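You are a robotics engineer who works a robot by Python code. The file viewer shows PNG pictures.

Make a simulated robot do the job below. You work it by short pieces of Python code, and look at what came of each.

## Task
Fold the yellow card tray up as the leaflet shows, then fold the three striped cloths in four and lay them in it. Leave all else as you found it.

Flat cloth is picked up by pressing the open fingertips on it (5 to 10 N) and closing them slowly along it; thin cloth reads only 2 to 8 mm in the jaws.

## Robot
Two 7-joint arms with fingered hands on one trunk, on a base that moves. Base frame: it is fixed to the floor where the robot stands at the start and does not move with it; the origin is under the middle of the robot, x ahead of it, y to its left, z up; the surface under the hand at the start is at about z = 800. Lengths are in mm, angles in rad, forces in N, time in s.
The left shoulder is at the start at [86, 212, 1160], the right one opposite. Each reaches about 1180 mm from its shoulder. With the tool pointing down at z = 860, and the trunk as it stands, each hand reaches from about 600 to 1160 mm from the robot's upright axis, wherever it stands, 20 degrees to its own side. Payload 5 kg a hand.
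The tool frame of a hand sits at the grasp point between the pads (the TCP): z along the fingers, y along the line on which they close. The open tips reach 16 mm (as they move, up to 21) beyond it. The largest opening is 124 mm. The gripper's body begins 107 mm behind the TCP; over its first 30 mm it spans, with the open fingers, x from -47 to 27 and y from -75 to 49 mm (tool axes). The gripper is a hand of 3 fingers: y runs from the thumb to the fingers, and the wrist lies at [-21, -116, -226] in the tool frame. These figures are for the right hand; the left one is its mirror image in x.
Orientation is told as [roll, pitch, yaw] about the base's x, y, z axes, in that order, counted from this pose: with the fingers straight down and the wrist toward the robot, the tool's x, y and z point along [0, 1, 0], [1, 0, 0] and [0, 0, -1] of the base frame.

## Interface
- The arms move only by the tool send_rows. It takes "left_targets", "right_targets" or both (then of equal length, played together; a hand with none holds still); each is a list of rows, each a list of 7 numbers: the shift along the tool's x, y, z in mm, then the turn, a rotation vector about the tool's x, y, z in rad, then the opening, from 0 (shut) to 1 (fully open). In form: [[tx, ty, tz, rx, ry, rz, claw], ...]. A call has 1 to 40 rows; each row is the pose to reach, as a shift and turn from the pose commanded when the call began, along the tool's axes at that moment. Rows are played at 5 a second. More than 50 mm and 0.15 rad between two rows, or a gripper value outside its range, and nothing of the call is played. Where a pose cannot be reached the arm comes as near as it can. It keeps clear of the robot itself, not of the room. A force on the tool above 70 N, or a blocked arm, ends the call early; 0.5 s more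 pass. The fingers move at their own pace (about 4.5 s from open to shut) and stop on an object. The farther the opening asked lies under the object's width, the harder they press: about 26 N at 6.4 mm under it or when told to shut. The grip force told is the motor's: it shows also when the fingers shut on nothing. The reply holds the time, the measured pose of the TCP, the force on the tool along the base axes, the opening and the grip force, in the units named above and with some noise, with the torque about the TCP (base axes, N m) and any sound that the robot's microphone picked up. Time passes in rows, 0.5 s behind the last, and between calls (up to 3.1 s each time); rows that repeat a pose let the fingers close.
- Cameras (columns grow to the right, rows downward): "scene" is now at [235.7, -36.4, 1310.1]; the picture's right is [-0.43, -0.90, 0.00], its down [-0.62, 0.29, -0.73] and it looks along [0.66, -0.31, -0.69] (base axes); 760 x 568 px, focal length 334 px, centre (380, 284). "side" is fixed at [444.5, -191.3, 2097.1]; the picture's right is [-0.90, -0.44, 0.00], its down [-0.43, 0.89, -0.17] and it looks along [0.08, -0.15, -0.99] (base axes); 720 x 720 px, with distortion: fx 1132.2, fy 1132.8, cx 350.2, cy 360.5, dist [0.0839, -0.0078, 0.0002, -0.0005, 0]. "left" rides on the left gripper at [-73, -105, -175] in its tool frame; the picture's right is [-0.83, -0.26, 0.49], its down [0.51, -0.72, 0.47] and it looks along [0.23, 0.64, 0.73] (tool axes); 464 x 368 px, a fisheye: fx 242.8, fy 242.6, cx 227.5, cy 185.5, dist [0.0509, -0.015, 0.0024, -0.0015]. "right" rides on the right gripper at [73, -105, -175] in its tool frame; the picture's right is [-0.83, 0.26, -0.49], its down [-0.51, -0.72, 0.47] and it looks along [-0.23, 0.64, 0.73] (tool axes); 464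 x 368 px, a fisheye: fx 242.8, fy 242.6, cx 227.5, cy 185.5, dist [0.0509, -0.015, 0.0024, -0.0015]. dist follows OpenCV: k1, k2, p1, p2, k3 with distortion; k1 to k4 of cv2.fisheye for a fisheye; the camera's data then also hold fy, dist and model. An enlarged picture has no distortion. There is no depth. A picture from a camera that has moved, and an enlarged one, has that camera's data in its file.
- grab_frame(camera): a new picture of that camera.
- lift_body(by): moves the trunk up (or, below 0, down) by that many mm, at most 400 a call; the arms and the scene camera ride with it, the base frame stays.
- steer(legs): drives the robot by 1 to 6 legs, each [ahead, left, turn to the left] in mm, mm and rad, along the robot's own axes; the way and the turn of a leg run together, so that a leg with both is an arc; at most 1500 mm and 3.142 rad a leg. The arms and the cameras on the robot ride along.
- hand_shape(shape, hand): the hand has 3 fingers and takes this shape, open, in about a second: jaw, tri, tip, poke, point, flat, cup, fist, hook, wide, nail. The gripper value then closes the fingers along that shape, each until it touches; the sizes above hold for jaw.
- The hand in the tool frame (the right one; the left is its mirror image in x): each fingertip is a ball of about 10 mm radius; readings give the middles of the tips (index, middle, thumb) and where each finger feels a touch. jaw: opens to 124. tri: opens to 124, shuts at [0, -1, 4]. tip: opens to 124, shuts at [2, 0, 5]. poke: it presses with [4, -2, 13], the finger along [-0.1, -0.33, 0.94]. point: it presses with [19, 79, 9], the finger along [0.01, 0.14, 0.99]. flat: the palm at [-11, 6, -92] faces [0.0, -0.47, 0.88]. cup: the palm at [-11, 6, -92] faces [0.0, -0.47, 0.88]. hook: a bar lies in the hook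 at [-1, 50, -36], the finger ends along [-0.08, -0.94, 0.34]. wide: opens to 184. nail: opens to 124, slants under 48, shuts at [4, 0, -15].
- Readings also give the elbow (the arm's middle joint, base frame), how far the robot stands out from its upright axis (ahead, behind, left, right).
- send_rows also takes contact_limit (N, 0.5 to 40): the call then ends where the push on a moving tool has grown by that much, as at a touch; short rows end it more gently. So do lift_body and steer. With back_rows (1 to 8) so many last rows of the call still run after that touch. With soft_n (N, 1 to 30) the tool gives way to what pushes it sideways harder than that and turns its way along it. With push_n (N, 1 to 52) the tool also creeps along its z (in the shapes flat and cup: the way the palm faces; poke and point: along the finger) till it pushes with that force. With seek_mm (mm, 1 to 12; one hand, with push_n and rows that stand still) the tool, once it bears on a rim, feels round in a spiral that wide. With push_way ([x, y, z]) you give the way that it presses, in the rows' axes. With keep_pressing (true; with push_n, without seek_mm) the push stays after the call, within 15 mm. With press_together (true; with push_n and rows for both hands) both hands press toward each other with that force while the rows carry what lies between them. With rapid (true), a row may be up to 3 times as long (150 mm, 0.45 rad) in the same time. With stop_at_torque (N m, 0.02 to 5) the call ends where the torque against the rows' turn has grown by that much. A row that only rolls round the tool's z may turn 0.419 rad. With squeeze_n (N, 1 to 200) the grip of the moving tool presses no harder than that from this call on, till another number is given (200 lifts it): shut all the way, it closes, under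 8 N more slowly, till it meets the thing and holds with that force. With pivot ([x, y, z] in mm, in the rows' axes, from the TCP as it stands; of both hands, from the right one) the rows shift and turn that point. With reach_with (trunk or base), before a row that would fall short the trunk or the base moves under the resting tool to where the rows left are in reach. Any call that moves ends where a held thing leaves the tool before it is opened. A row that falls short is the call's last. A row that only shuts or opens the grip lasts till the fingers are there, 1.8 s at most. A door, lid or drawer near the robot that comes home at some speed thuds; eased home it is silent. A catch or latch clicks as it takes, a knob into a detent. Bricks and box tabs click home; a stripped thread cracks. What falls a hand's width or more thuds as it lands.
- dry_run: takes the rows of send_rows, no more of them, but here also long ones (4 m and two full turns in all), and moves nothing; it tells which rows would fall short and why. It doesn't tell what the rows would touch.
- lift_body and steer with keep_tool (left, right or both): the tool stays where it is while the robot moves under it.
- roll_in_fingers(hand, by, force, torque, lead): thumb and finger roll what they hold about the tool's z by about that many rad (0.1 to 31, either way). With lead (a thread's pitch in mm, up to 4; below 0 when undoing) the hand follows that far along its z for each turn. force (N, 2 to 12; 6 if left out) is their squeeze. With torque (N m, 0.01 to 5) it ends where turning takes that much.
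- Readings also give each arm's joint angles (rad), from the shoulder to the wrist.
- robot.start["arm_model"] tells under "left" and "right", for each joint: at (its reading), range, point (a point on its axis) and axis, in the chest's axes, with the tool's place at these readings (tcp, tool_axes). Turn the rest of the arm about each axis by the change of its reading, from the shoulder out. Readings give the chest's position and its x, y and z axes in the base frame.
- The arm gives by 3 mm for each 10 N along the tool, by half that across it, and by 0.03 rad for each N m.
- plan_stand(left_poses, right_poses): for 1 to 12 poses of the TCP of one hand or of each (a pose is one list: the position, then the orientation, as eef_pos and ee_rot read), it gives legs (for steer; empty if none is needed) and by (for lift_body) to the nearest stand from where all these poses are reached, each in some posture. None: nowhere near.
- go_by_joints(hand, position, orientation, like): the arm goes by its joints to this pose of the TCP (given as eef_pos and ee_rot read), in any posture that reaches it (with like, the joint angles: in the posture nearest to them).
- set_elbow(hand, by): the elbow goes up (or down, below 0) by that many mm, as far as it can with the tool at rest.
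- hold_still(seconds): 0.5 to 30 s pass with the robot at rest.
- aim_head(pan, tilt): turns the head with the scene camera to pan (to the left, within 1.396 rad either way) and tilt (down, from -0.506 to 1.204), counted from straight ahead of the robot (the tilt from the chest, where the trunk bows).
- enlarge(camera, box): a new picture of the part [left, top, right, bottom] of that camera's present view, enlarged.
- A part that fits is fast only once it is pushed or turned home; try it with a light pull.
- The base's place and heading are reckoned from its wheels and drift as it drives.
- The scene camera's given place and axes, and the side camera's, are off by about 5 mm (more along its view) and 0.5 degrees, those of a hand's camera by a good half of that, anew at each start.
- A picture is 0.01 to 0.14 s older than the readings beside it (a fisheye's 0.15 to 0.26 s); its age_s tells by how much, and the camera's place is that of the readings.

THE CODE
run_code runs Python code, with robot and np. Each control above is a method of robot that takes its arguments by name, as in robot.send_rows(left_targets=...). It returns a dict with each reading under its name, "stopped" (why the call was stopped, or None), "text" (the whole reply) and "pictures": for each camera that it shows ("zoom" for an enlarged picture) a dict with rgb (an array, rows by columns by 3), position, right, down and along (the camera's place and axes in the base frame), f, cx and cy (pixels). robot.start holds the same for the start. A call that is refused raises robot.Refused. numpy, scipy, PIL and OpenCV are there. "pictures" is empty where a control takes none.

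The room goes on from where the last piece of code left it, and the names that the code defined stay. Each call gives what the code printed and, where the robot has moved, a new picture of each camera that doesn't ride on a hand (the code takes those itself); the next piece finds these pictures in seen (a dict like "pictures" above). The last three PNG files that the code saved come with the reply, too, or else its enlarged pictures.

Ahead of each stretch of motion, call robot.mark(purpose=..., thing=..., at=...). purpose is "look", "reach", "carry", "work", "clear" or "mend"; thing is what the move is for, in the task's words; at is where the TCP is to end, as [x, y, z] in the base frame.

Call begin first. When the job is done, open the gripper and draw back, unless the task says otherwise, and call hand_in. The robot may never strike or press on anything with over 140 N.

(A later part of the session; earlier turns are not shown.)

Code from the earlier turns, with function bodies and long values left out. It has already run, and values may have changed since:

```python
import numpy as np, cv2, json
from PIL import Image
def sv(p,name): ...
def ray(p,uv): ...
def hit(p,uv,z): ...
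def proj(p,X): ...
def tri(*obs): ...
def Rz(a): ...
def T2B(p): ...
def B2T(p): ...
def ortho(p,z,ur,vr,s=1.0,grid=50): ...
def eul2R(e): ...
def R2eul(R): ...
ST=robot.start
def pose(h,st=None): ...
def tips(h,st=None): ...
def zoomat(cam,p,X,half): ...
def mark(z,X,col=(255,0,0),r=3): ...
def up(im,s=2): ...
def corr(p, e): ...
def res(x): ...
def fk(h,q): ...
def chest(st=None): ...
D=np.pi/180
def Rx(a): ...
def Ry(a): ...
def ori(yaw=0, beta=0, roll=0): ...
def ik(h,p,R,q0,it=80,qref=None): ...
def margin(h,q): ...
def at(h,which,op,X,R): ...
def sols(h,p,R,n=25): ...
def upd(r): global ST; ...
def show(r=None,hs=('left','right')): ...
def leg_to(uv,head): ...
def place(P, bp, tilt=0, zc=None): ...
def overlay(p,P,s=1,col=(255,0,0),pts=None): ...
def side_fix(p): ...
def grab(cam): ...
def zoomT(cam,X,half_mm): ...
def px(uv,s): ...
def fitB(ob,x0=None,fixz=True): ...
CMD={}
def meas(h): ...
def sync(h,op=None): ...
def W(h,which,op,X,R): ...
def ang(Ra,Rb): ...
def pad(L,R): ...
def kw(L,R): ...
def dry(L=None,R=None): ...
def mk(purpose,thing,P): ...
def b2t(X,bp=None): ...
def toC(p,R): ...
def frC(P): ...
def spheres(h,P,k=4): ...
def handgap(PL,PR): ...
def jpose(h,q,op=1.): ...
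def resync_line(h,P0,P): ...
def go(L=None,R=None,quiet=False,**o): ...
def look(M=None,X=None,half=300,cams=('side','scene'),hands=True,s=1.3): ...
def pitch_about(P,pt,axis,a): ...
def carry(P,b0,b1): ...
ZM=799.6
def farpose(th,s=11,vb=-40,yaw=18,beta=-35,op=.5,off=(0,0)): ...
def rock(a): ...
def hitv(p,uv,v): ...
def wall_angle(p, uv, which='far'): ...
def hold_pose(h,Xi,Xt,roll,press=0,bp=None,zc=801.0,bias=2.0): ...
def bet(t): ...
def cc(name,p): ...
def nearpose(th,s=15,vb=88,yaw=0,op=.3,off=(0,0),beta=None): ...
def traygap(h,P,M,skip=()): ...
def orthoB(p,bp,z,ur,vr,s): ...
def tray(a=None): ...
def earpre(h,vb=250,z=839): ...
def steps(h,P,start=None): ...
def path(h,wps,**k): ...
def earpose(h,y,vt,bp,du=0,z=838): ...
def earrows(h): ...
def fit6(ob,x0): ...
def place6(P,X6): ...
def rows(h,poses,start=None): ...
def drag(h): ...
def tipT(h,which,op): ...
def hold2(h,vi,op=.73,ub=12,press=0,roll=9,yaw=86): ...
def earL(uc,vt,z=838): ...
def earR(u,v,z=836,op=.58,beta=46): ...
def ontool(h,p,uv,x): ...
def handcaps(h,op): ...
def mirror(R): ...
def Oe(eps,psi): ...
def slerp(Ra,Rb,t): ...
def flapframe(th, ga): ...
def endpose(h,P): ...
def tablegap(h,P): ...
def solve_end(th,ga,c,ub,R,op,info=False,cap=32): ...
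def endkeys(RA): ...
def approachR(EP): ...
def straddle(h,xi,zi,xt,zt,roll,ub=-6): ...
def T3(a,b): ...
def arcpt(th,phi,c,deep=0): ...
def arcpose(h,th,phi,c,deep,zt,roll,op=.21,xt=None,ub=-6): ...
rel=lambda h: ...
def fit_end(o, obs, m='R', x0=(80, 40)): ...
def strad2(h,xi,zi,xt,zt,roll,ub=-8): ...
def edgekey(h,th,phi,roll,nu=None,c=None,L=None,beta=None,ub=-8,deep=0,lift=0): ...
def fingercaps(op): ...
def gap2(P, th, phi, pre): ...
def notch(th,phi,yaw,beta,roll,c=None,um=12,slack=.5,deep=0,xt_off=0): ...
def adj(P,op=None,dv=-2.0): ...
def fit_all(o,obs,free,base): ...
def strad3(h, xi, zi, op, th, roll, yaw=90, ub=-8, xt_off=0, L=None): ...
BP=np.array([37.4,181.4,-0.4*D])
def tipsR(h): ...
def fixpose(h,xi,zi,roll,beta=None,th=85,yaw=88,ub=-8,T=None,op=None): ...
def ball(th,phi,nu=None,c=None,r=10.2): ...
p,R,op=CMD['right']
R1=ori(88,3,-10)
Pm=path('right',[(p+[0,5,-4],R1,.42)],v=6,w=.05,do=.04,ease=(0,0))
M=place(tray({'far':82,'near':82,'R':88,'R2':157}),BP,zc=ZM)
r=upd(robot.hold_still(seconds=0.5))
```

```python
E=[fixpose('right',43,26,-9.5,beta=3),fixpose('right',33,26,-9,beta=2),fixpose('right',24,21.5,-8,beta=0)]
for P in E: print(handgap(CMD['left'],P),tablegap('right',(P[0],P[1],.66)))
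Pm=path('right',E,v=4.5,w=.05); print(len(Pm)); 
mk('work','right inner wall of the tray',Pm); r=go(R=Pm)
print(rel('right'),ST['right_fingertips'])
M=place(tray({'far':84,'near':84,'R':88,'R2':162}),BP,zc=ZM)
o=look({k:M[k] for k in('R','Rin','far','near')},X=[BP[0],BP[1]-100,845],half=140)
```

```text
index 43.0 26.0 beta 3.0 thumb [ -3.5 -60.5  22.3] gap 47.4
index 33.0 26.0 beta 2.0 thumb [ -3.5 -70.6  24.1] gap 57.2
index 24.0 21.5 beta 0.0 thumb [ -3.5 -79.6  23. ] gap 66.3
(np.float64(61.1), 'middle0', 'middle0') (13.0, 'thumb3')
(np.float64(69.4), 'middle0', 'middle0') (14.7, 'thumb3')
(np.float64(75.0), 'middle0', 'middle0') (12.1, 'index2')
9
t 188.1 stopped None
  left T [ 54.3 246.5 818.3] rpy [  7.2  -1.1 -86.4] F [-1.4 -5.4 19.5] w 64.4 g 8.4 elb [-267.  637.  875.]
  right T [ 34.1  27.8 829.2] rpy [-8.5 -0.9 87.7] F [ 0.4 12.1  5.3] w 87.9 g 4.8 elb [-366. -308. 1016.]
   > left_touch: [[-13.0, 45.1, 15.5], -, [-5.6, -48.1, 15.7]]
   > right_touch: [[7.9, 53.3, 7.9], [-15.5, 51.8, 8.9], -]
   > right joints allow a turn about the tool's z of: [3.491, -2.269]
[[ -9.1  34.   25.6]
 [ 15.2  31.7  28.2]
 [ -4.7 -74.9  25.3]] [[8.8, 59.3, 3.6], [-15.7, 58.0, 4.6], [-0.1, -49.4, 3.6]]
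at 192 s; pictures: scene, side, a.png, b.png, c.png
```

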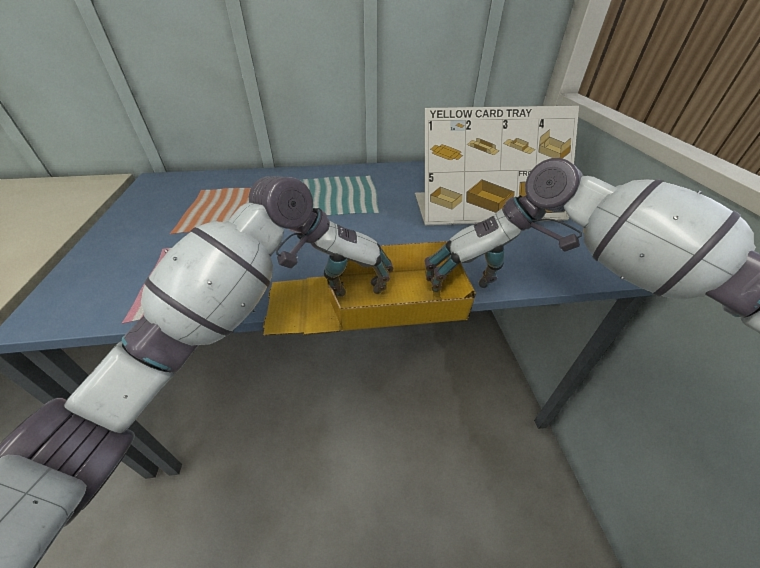

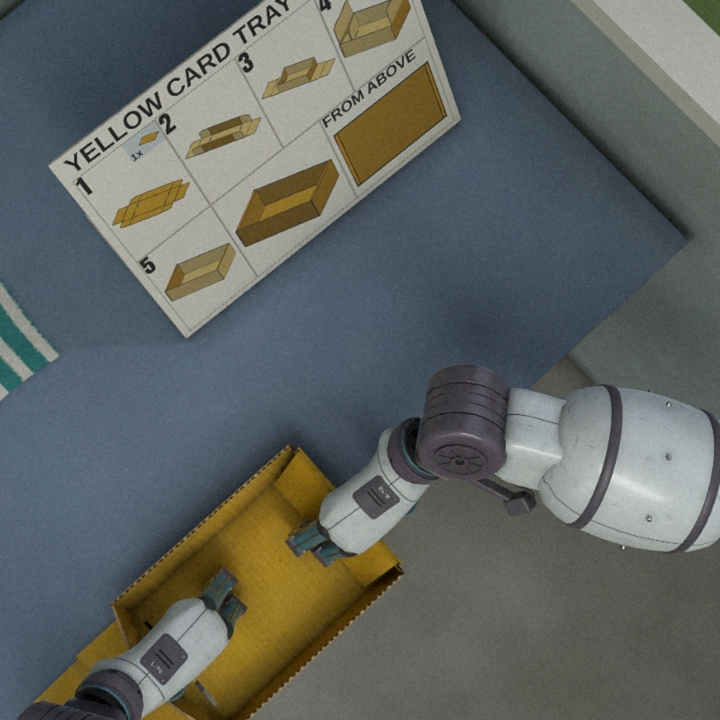

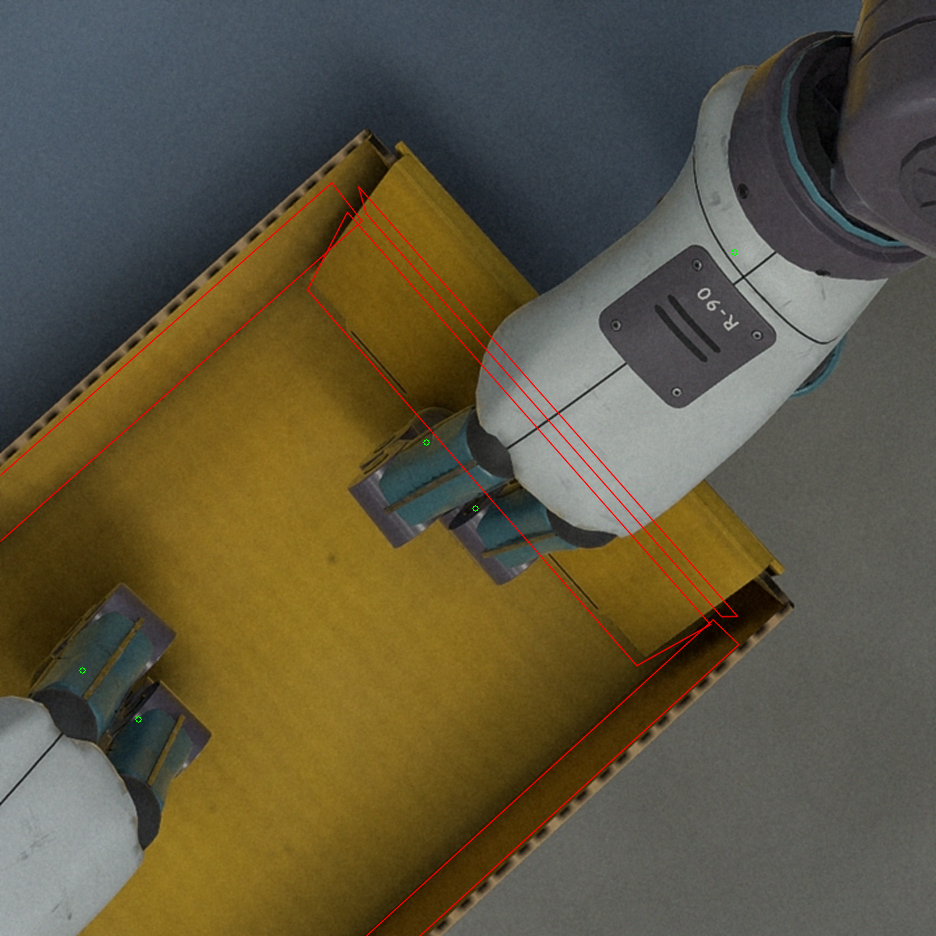

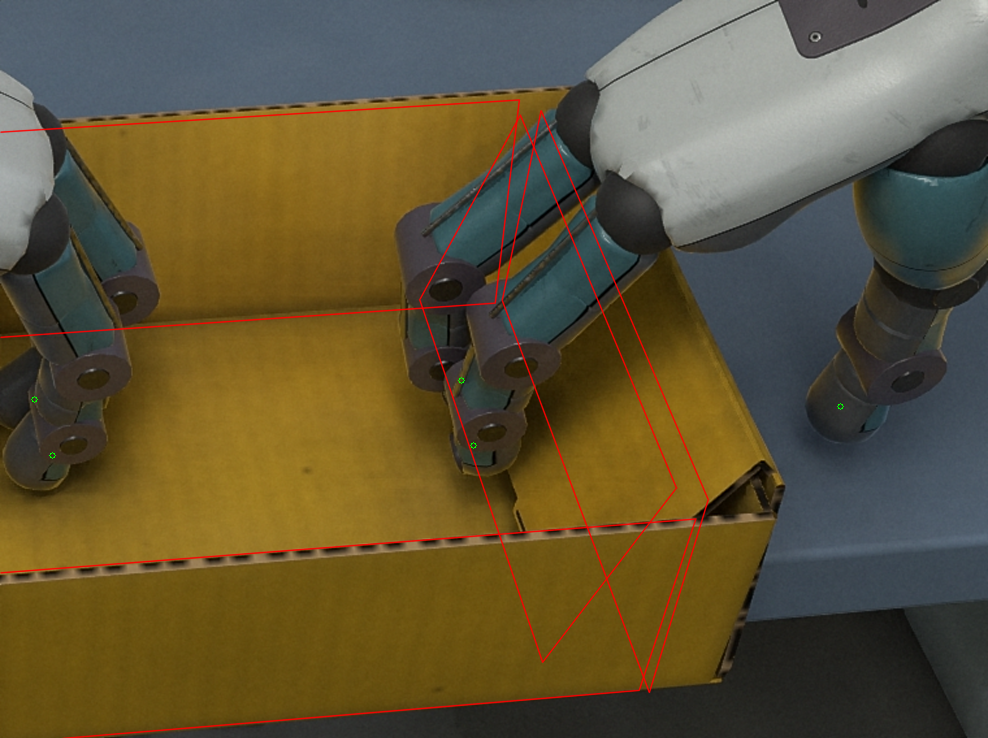

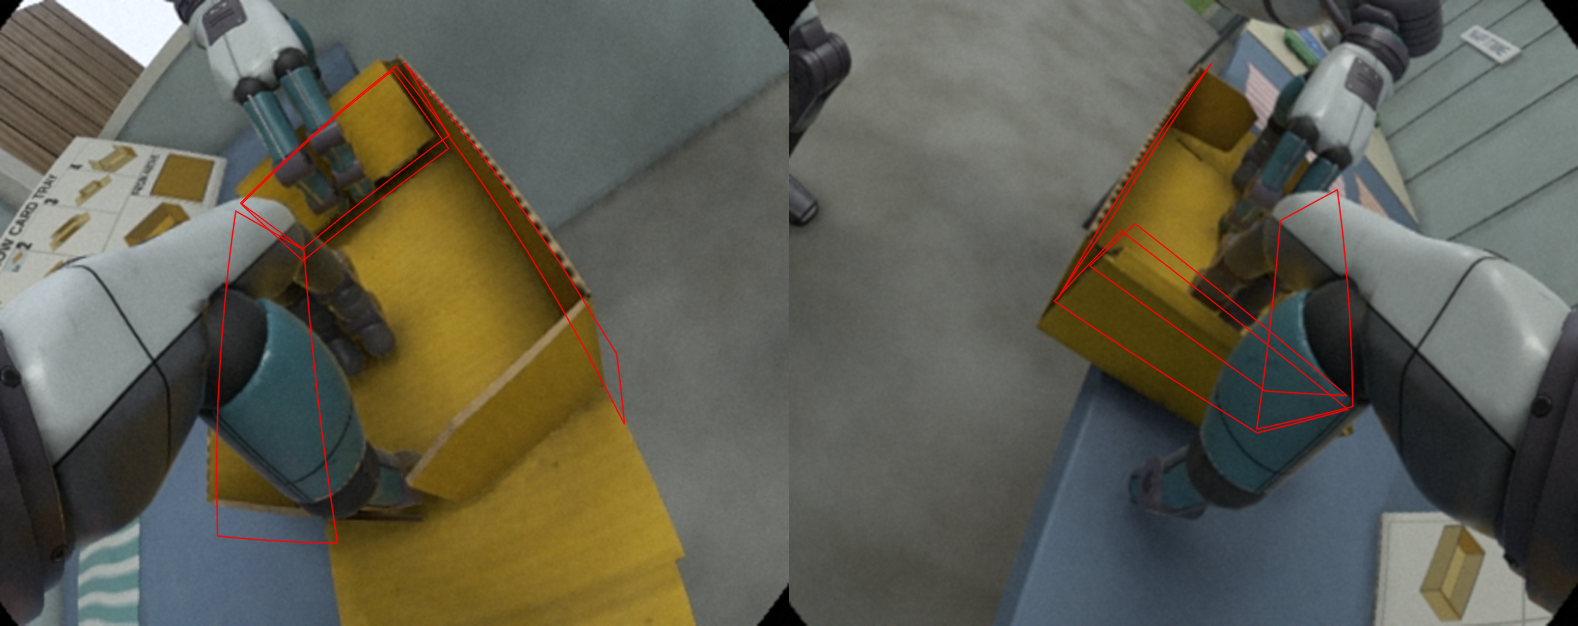

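```python
x=fit_all(o,[('side','Rin',1,(308,293),1.3),('side','Rin',2,(644,657),1.3),('side','R',1,(401,145),1.3),('side','R',2,(781,571),1.3),('scene','R',2,(782,488),1.3),('scene','R',3,(722,681),1.3),('scene','near',2,(775,517),1.3),('side','far',2,(368,133),1.3),('side','near',2,(793,606),1.3)],['R','R2','far','near'],{'R':88,'R2':145,'far':81,'near':81})
BP=np.array([x[0],x[1],x[2]*D])
z1=zoomT('scene',[BP[0]-78,BP[1]-118,862],42); Image.fromarray(up(z1['rgb'],1.4)).save('a.png')
z2=zoomT('side',[BP[0]+78,BP[1]-118,865],42); z4=zoomT('side',[BP[0]-78,BP[1]-118,865],42); Image.fromarray(np.hstack([z2['rgb'],z4['rgb']])).save('b.png')
z3=cc('left',robot.enlarge(camera='left',box=[185,20,285,100])['pictures']['zoom']); z5=cc('right',robot.enlarge(camera='right',box=[135,110,235,210])['pictures']['zoom']); Image.fromarray(np.hstack([up(z3['rgb'],1.7),up(z5['rgb'],1.7)])).save('c.png')
```

```text
{'u': 36.1, 'v': 162.9, 'yaw': 0.4, 'R': 88.6, 'R2': 146.3, 'far': 81.6, 'near': 81.9} [-0.6 -2.  -0.2  0.9 -0.5  0.6  1.  -0.5 -0.4  0.9 -0.8  0.9  0.1  0.6 -0.2  0.2  0.4 -1.  -0.1 -1.8  0.5]
at 197 s; pictures: a.png, b.png, c.png
```

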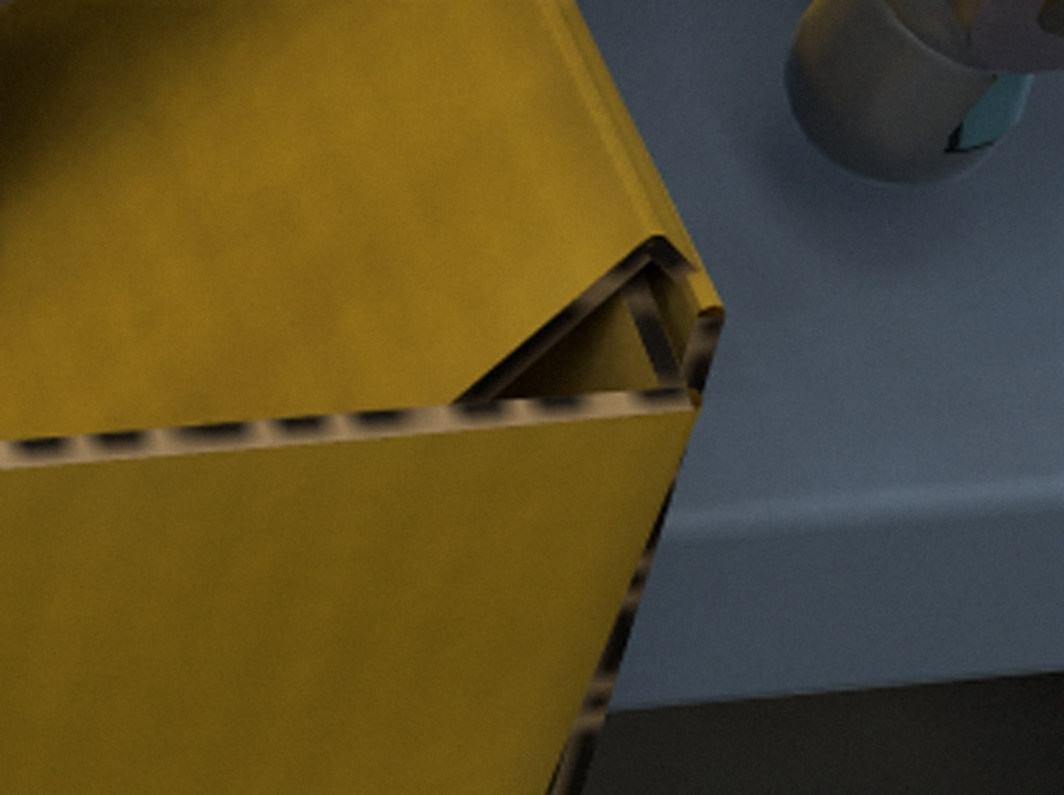

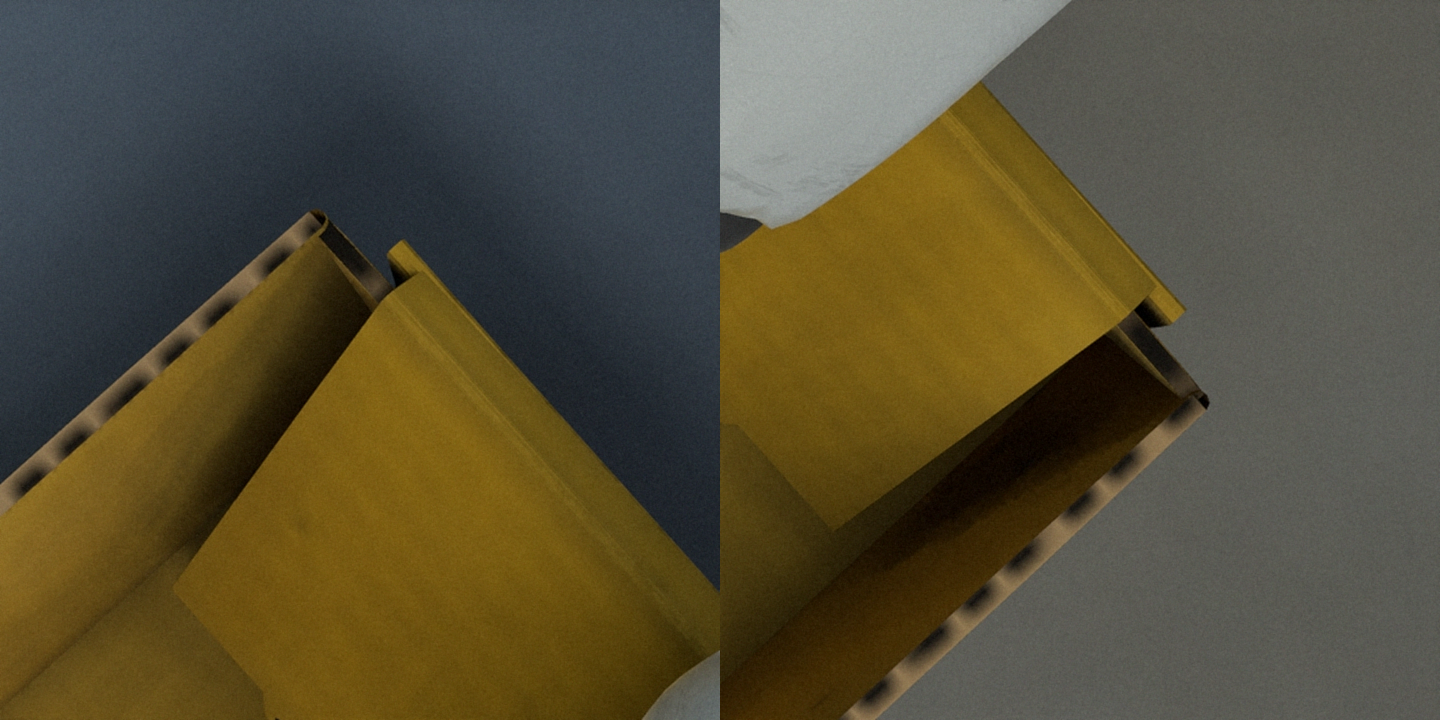

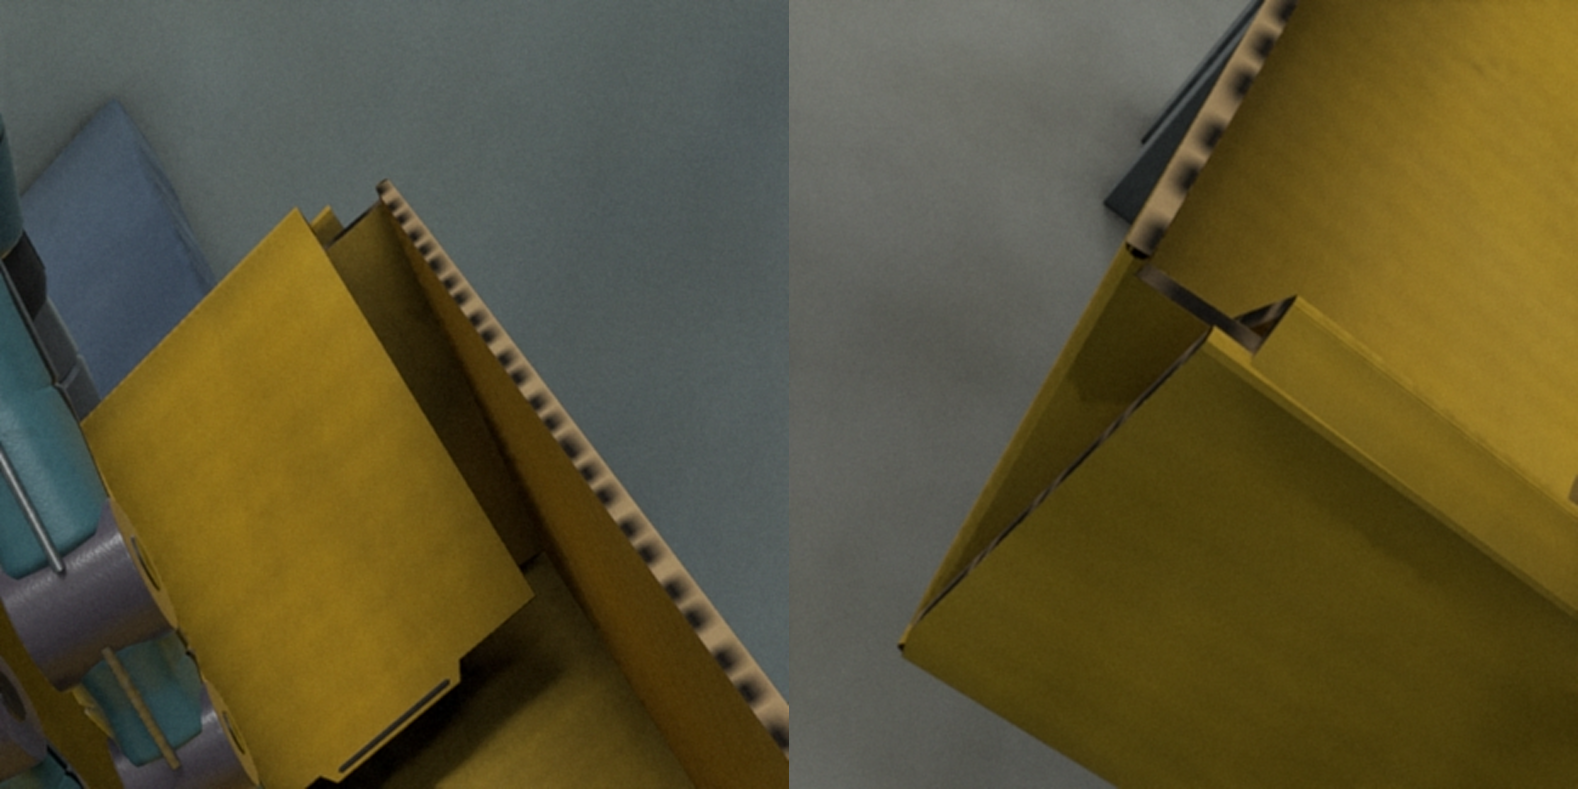

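```python
p,R,op=CMD['right']; R1=ori(88.5,1,-8)
Pm=path('right',[(p+[0,3,10],R1,.40),(p+[0,5,18],R1,.34),(p+[0,11,19],R1,.28)],v=3,w=.05,do=.04); print(len(Pm))
mk('mend','right end wall of the tray',Pm); r=go(R=Pm,squeeze_n=8)
print(rel('right'),ST['right_fingertips'])
M=place(tray({'far':82,'near':82,'R':88,'R2':135}),BP,zc=ZM)
o=look({k:M[k] for k in('R','Rin','far','near')},X=[BP[0],BP[1]-100,845],half=140)
```

```text
11
t 200.5 stopped None
  left T [ 54.4 247.5 817.3] rpy [  7.1  -1.5 -86.4] F [-1.9 -1.4 17.9] w 58.3 g 0.9 elb [-269.  638.  874.]
  right T [ 33.8  34.5 846. ] rpy [-8.3 -0.9 88.6] F [-0.8  1.9  0. ] w 62.9 g 5.2 elb [-360. -306. 1019.]
   > left_touch: [[-13.5, 41.0, 16.7], -, [-2.9, -42.9, 14.5]]
   > right_touch: [[8.7, 34.9, 9.1], -, -]
   > right joints allow a turn about the tool's z of: [3.491, -2.269]
[[ -9.1  40.4  40.8]
 [ 14.9  40.8  44.5]
 [ -3.1 -40.7  42. ]] [[8.6, 40.5, 5.0], [-15.6, 41.5, 4.8], [0.4, -40.4, 3.8]]
at 204 s; pictures: scene, side, a.png, b.png, c.png
```

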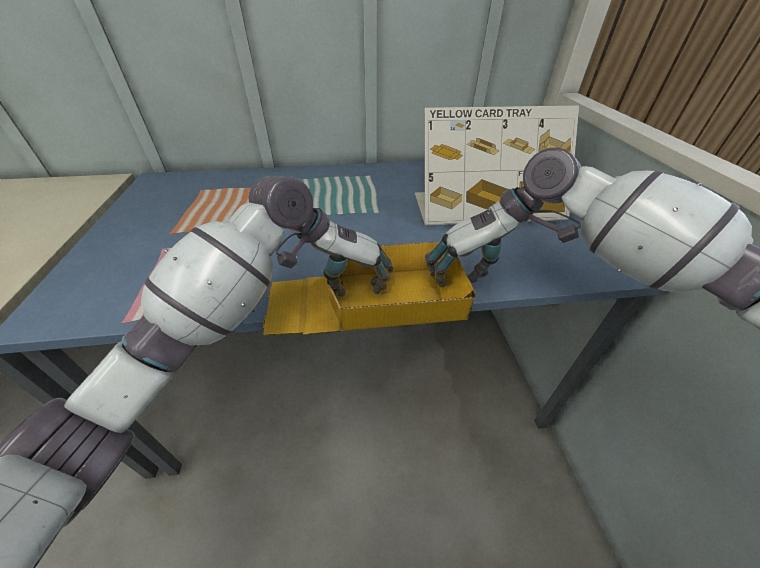

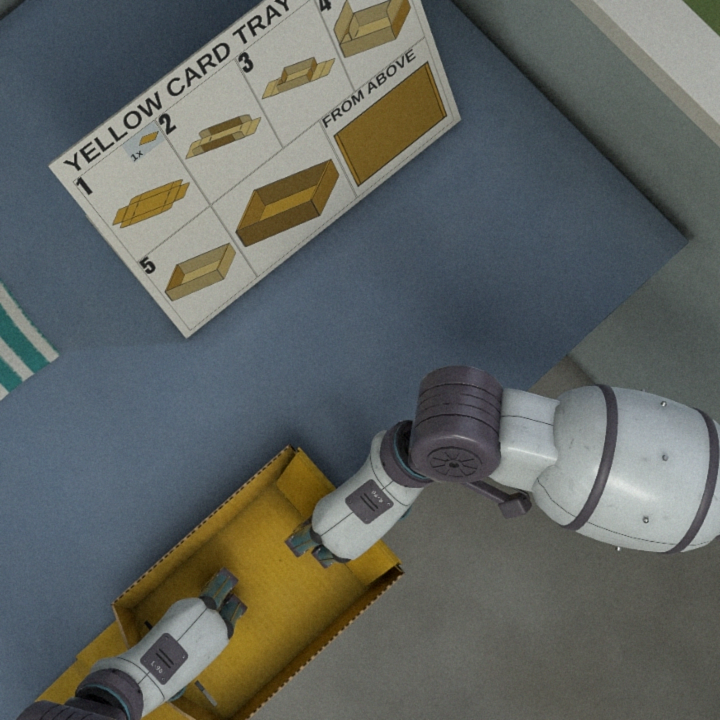

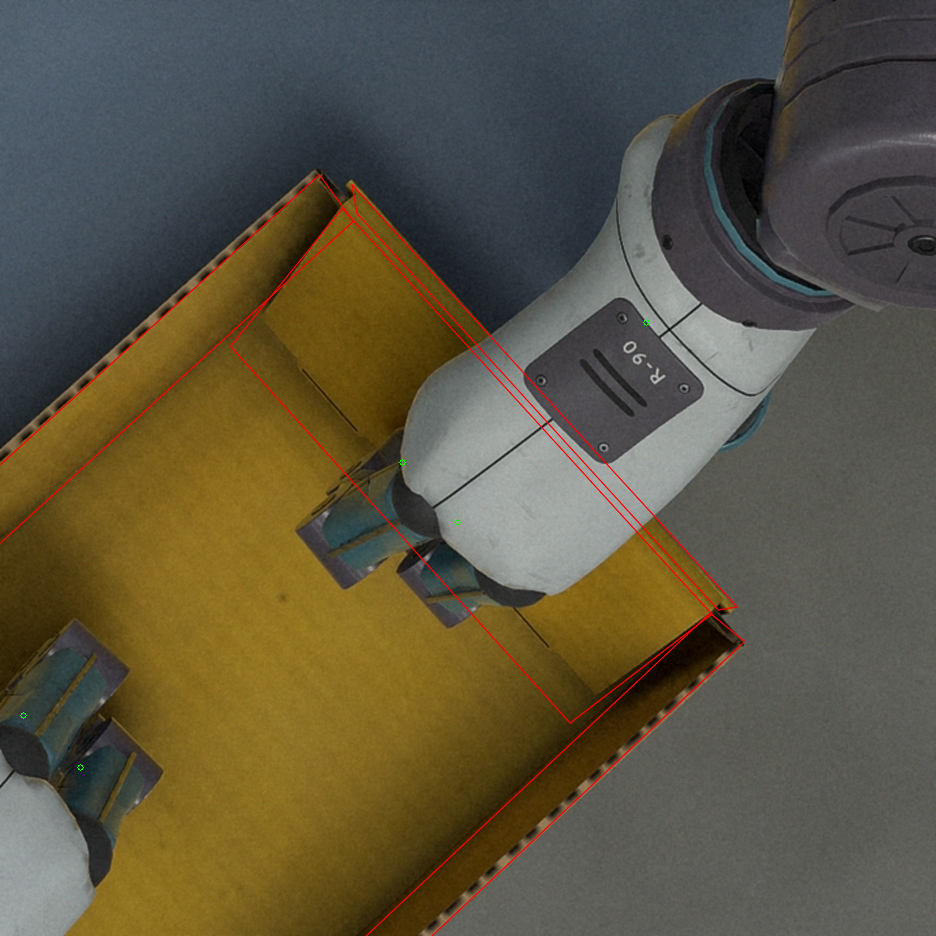

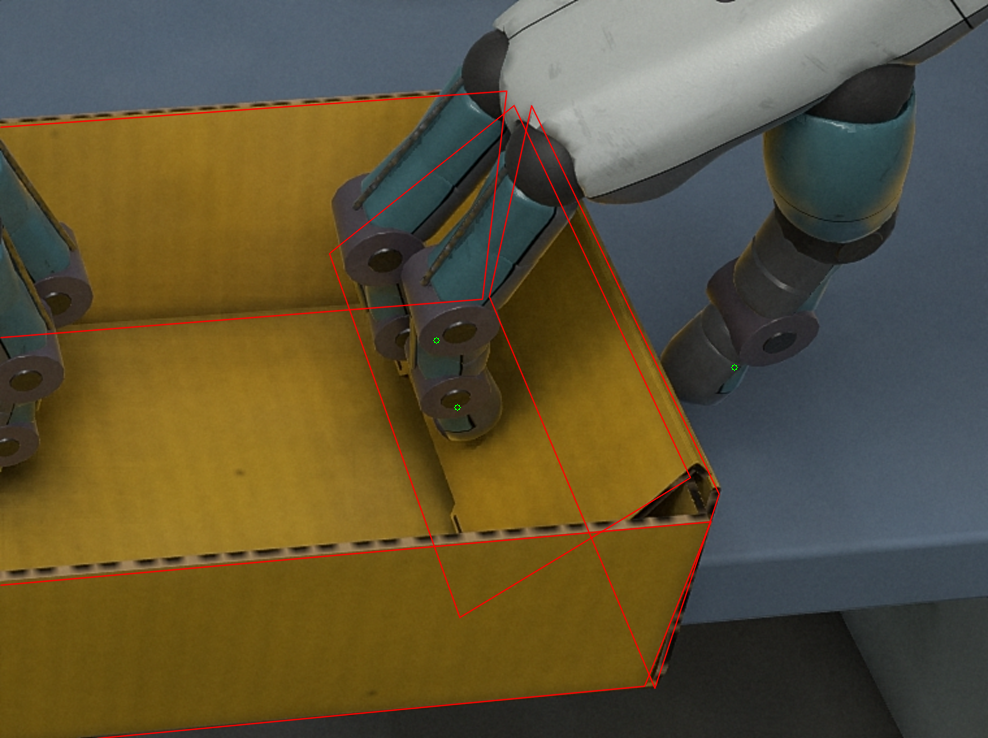

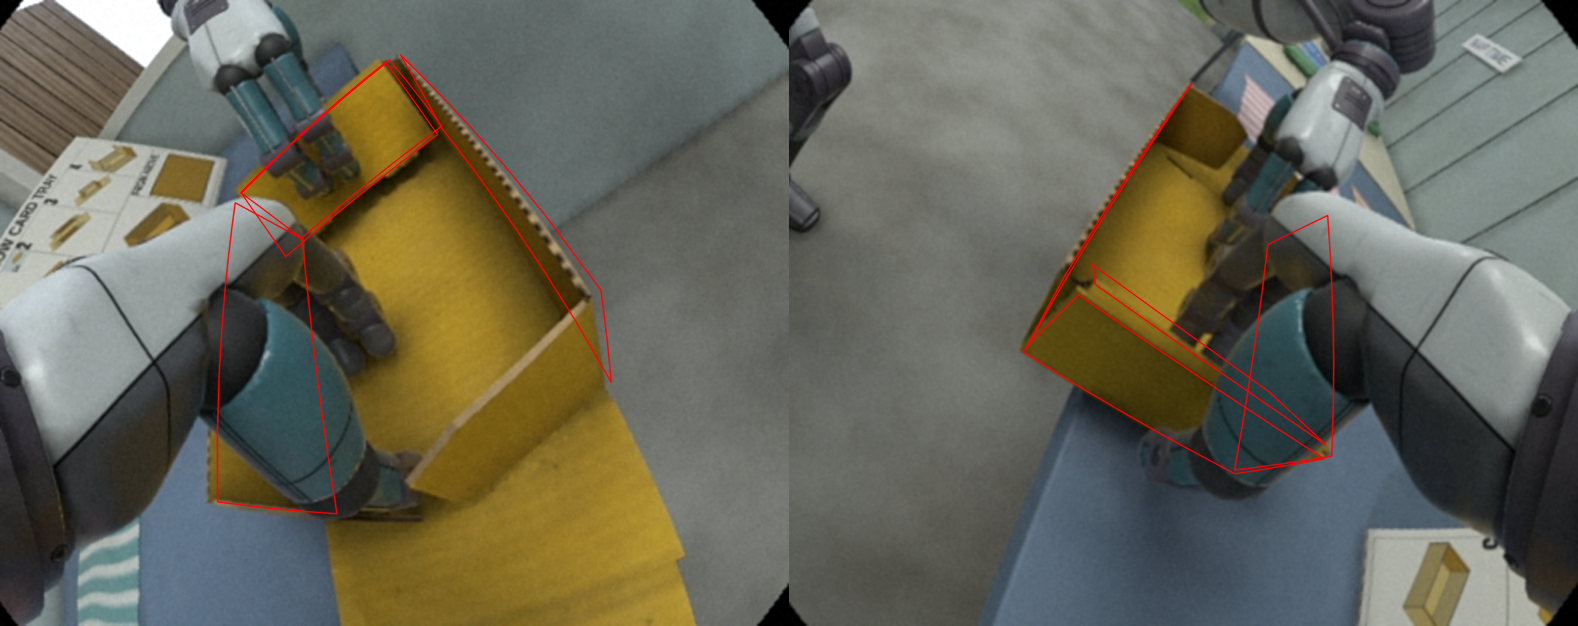

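```python
p,R,op=CMD['right']
Pm=path('right',[(p+[0,6,-1],R,.2),(p+[0,12,-2],R,.1)],v=2,w=.05,do=.04,n=7); Pm+= [Pm[-1]]*3; print(len(Pm))
mk('mend','right end wall of the tray',Pm); r=go(R=Pm,squeeze_n=8)
print(rel('right'),ST['right_fingertips'])
o=look({k:M[k] for k in('R','Rin','far','near')},X=[BP[0],BP[1]-100,845],half=140)
```

```text
10
t 212.6 stopped None
  left T [ 54.4 247.4 817.2] rpy [  7.1  -1.5 -86.4] F [-2.  -0.4 18.1] w 58.3 g 0.6 elb [-269.  638.  874.]
  right T [ 34.3  46.1 843.8] rpy [-8.3 -0.9 88.6] F [-0.4  0.1  0.2] w 28.4 g 7.9 elb [-356. -301. 1016.]
   > left_mean force: [-2.09, 0.2, 18.2]
   > left_touch: [[-13.1, 41.1, 17.1], -, [-3.4, -43.1, 15.5]]
   > right_mean force: [-0.07, 0.74, 1.02]
   > right_touch: [[9.0, 16.7, 7.7], [-14.6, 14.6, 8.9], [1.2, -14.1, 3.1]]
   > right joints allow a turn about the tool's z of: [3.491, -2.443]
[[ -9.   34.1  37.6]
 [ 14.1  33.5  42.5]
 [ -2.1 -11.2  40.1]] [[8.7, 22.7, 5.7], [-14.8, 22.7, 4.2], [0.3, -22.4, 3.8]]
at 213 s; pictures: scene, side, a.png, b.png, c.png
```

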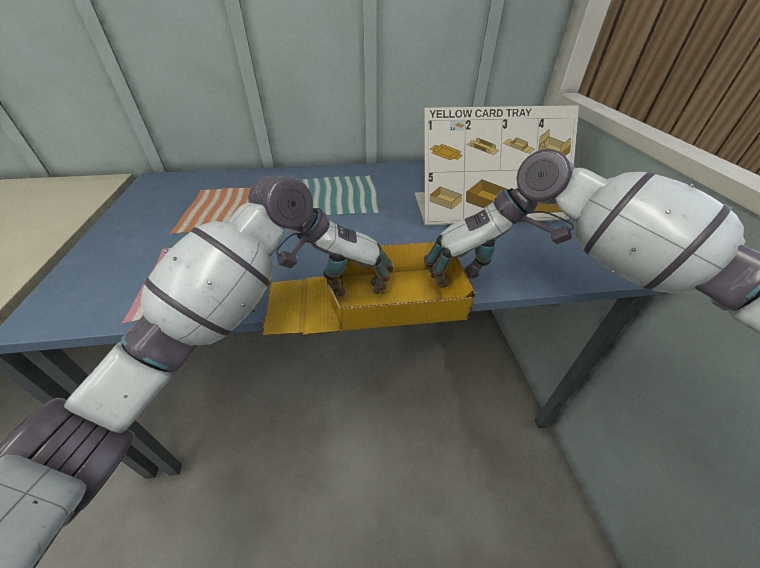

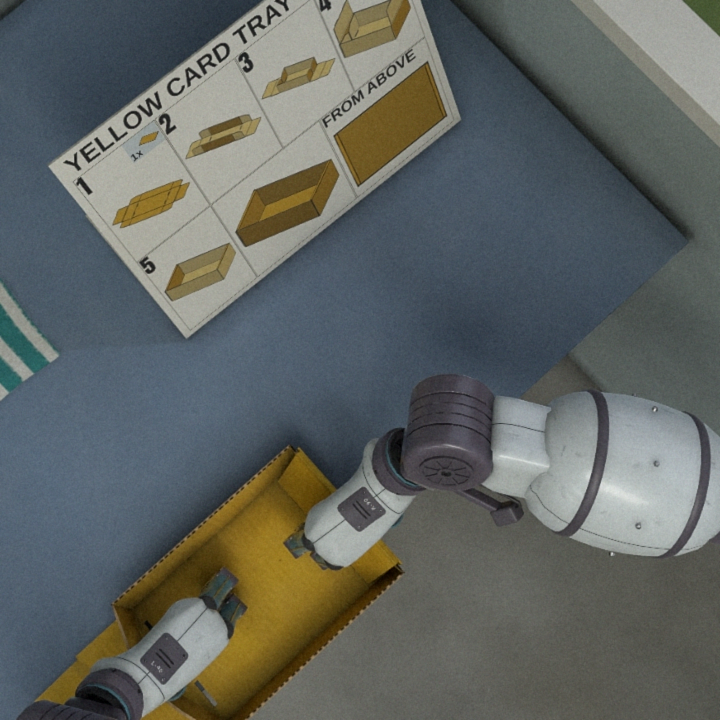

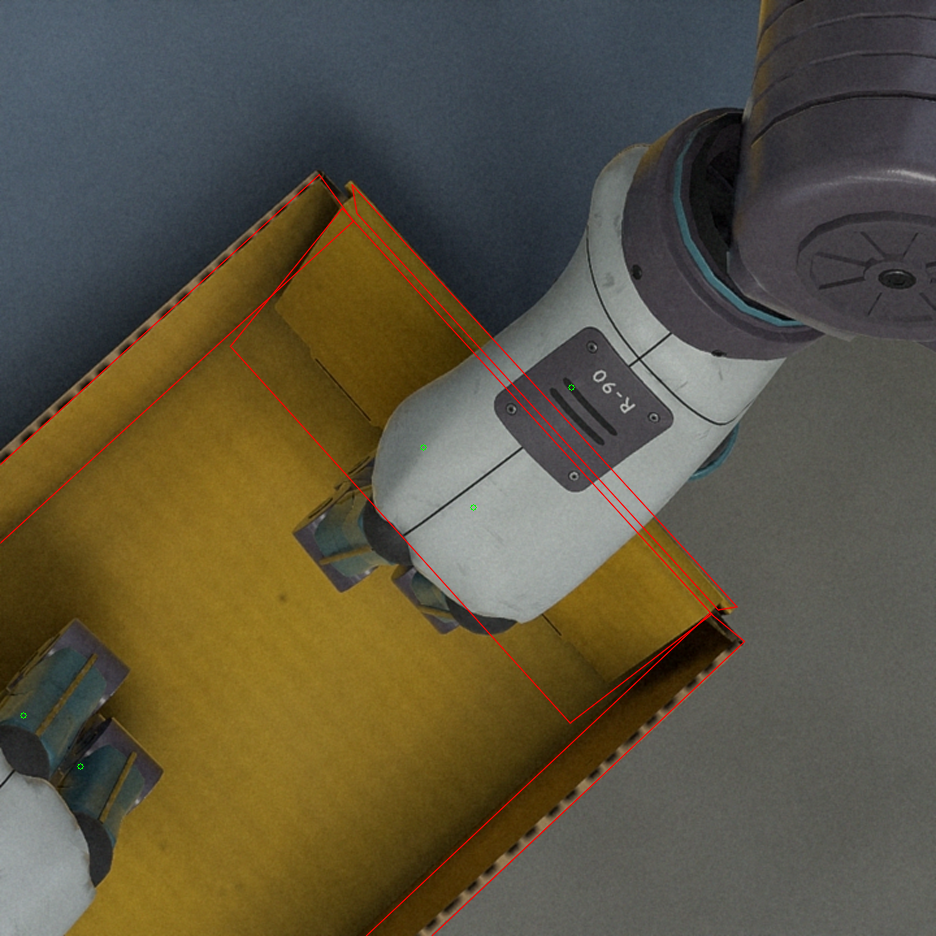

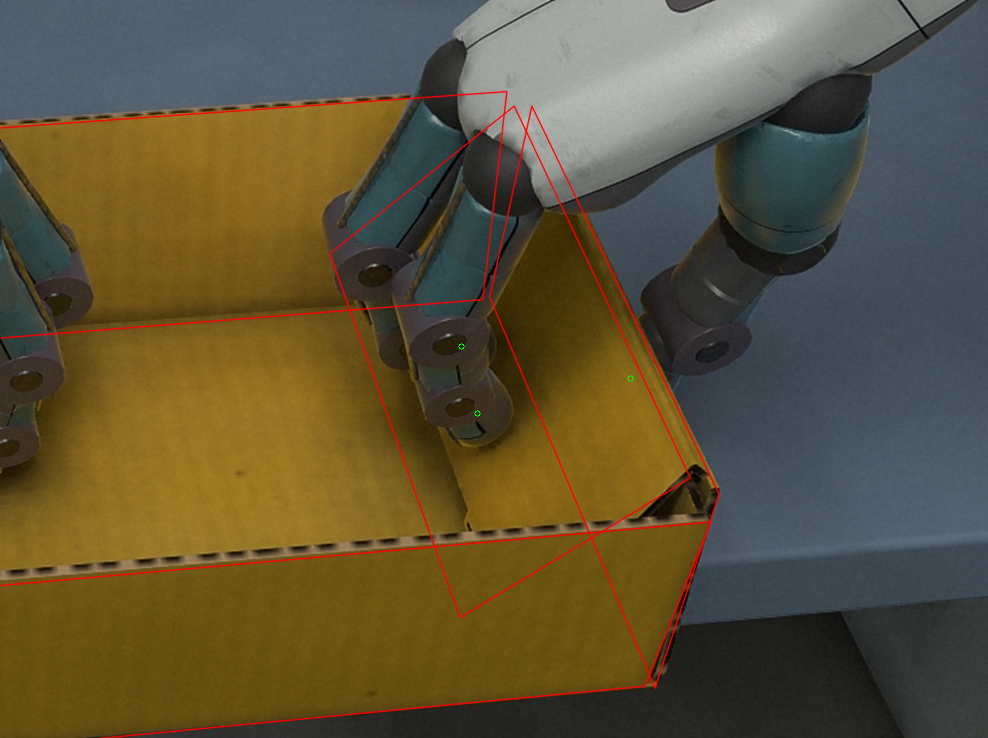

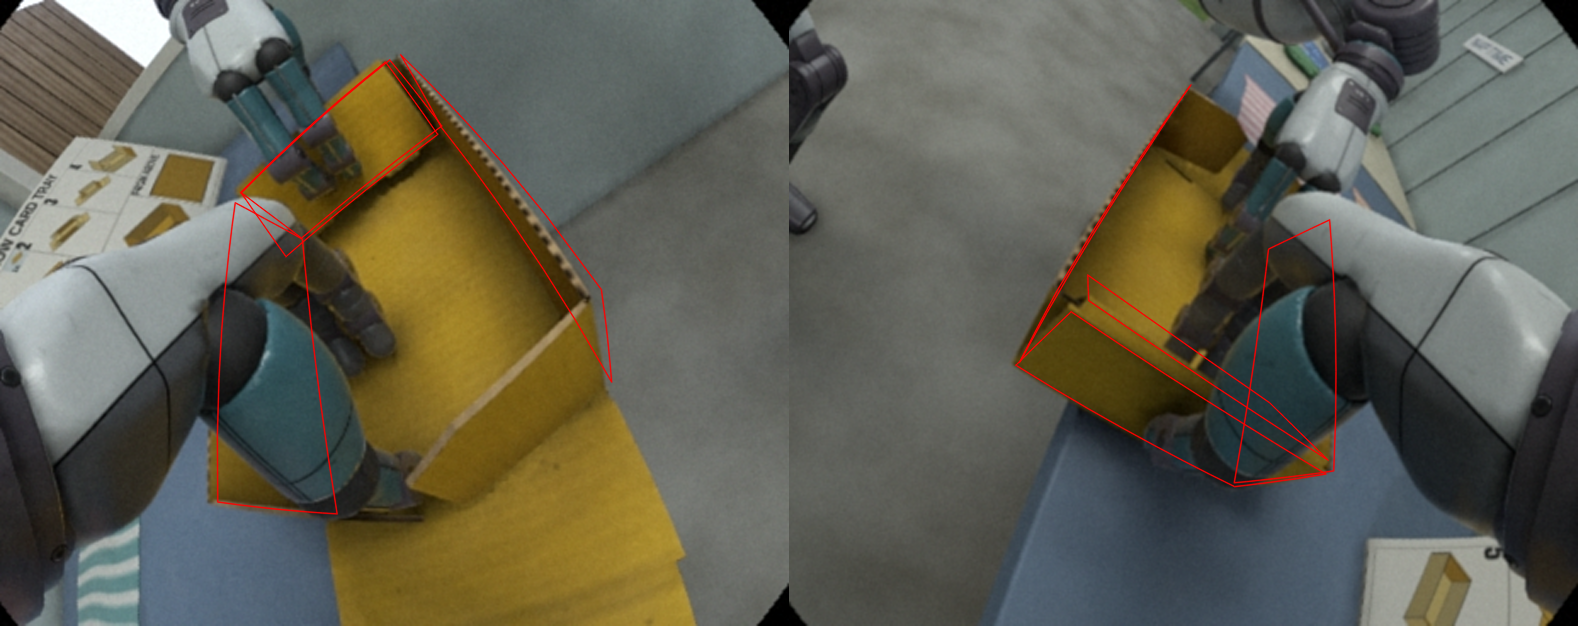

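```python
p,R,op=CMD['right']
Pm=[(p,R,0)]*8
mk('work','right inner wall of the tray',Pm); r=go(R=Pm,squeeze_n=200,soft_n=3)
print(rel('right'),ST['right_fingertips'])
M=place(tray({'far':88,'near':88,'R':90,'R2':178}),BP,zc=ZM)
o=look({k:M[k] for k in('R','Rin','far','near')},X=[BP[0],BP[1]-100,845],half=140)
```

```text
t 214.6 stopped None
  left T [ 54.4 247.3 817.2] rpy [  7.1  -1.5 -86.4] F [-1.9 -0.2 17.9] w 58.3 g 0.7 elb [-269.  638.  874.]
  right T [ 33.9  44.9 843.7] rpy [-8.3 -0.9 88.6] F [-1.3 -3.7  0.2] w 23.2 g 27.0 elb [-356. -301. 1016.]
   > left_mean force: [-2.0, 0.58, 18.13]
   > left_touch: [[-13.3, 41.4, 16.1], -, [-3.3, -42.7, 15.0]]
   > right_mean force: [-1.68, -1.96, 0.23]
   > right_touch: [[8.1, 12.5, 7.4], [-15.2, 12.2, 7.6], [0.1, -13.1, 2.8]]
   > right joints allow a turn about the tool's z of: [3.491, -2.443]
[[ -8.6  30.3  37.3]
 [ 14.8  28.6  43.3]
 [ -2.3 -11.   40.8]] [[7.9, 20.0, 6.0], [-16.1, 19.0, 3.4], [0.1, -21.1, 3.0]]
at 215 s; pictures: scene, side, a.png, b.png, c.png
```

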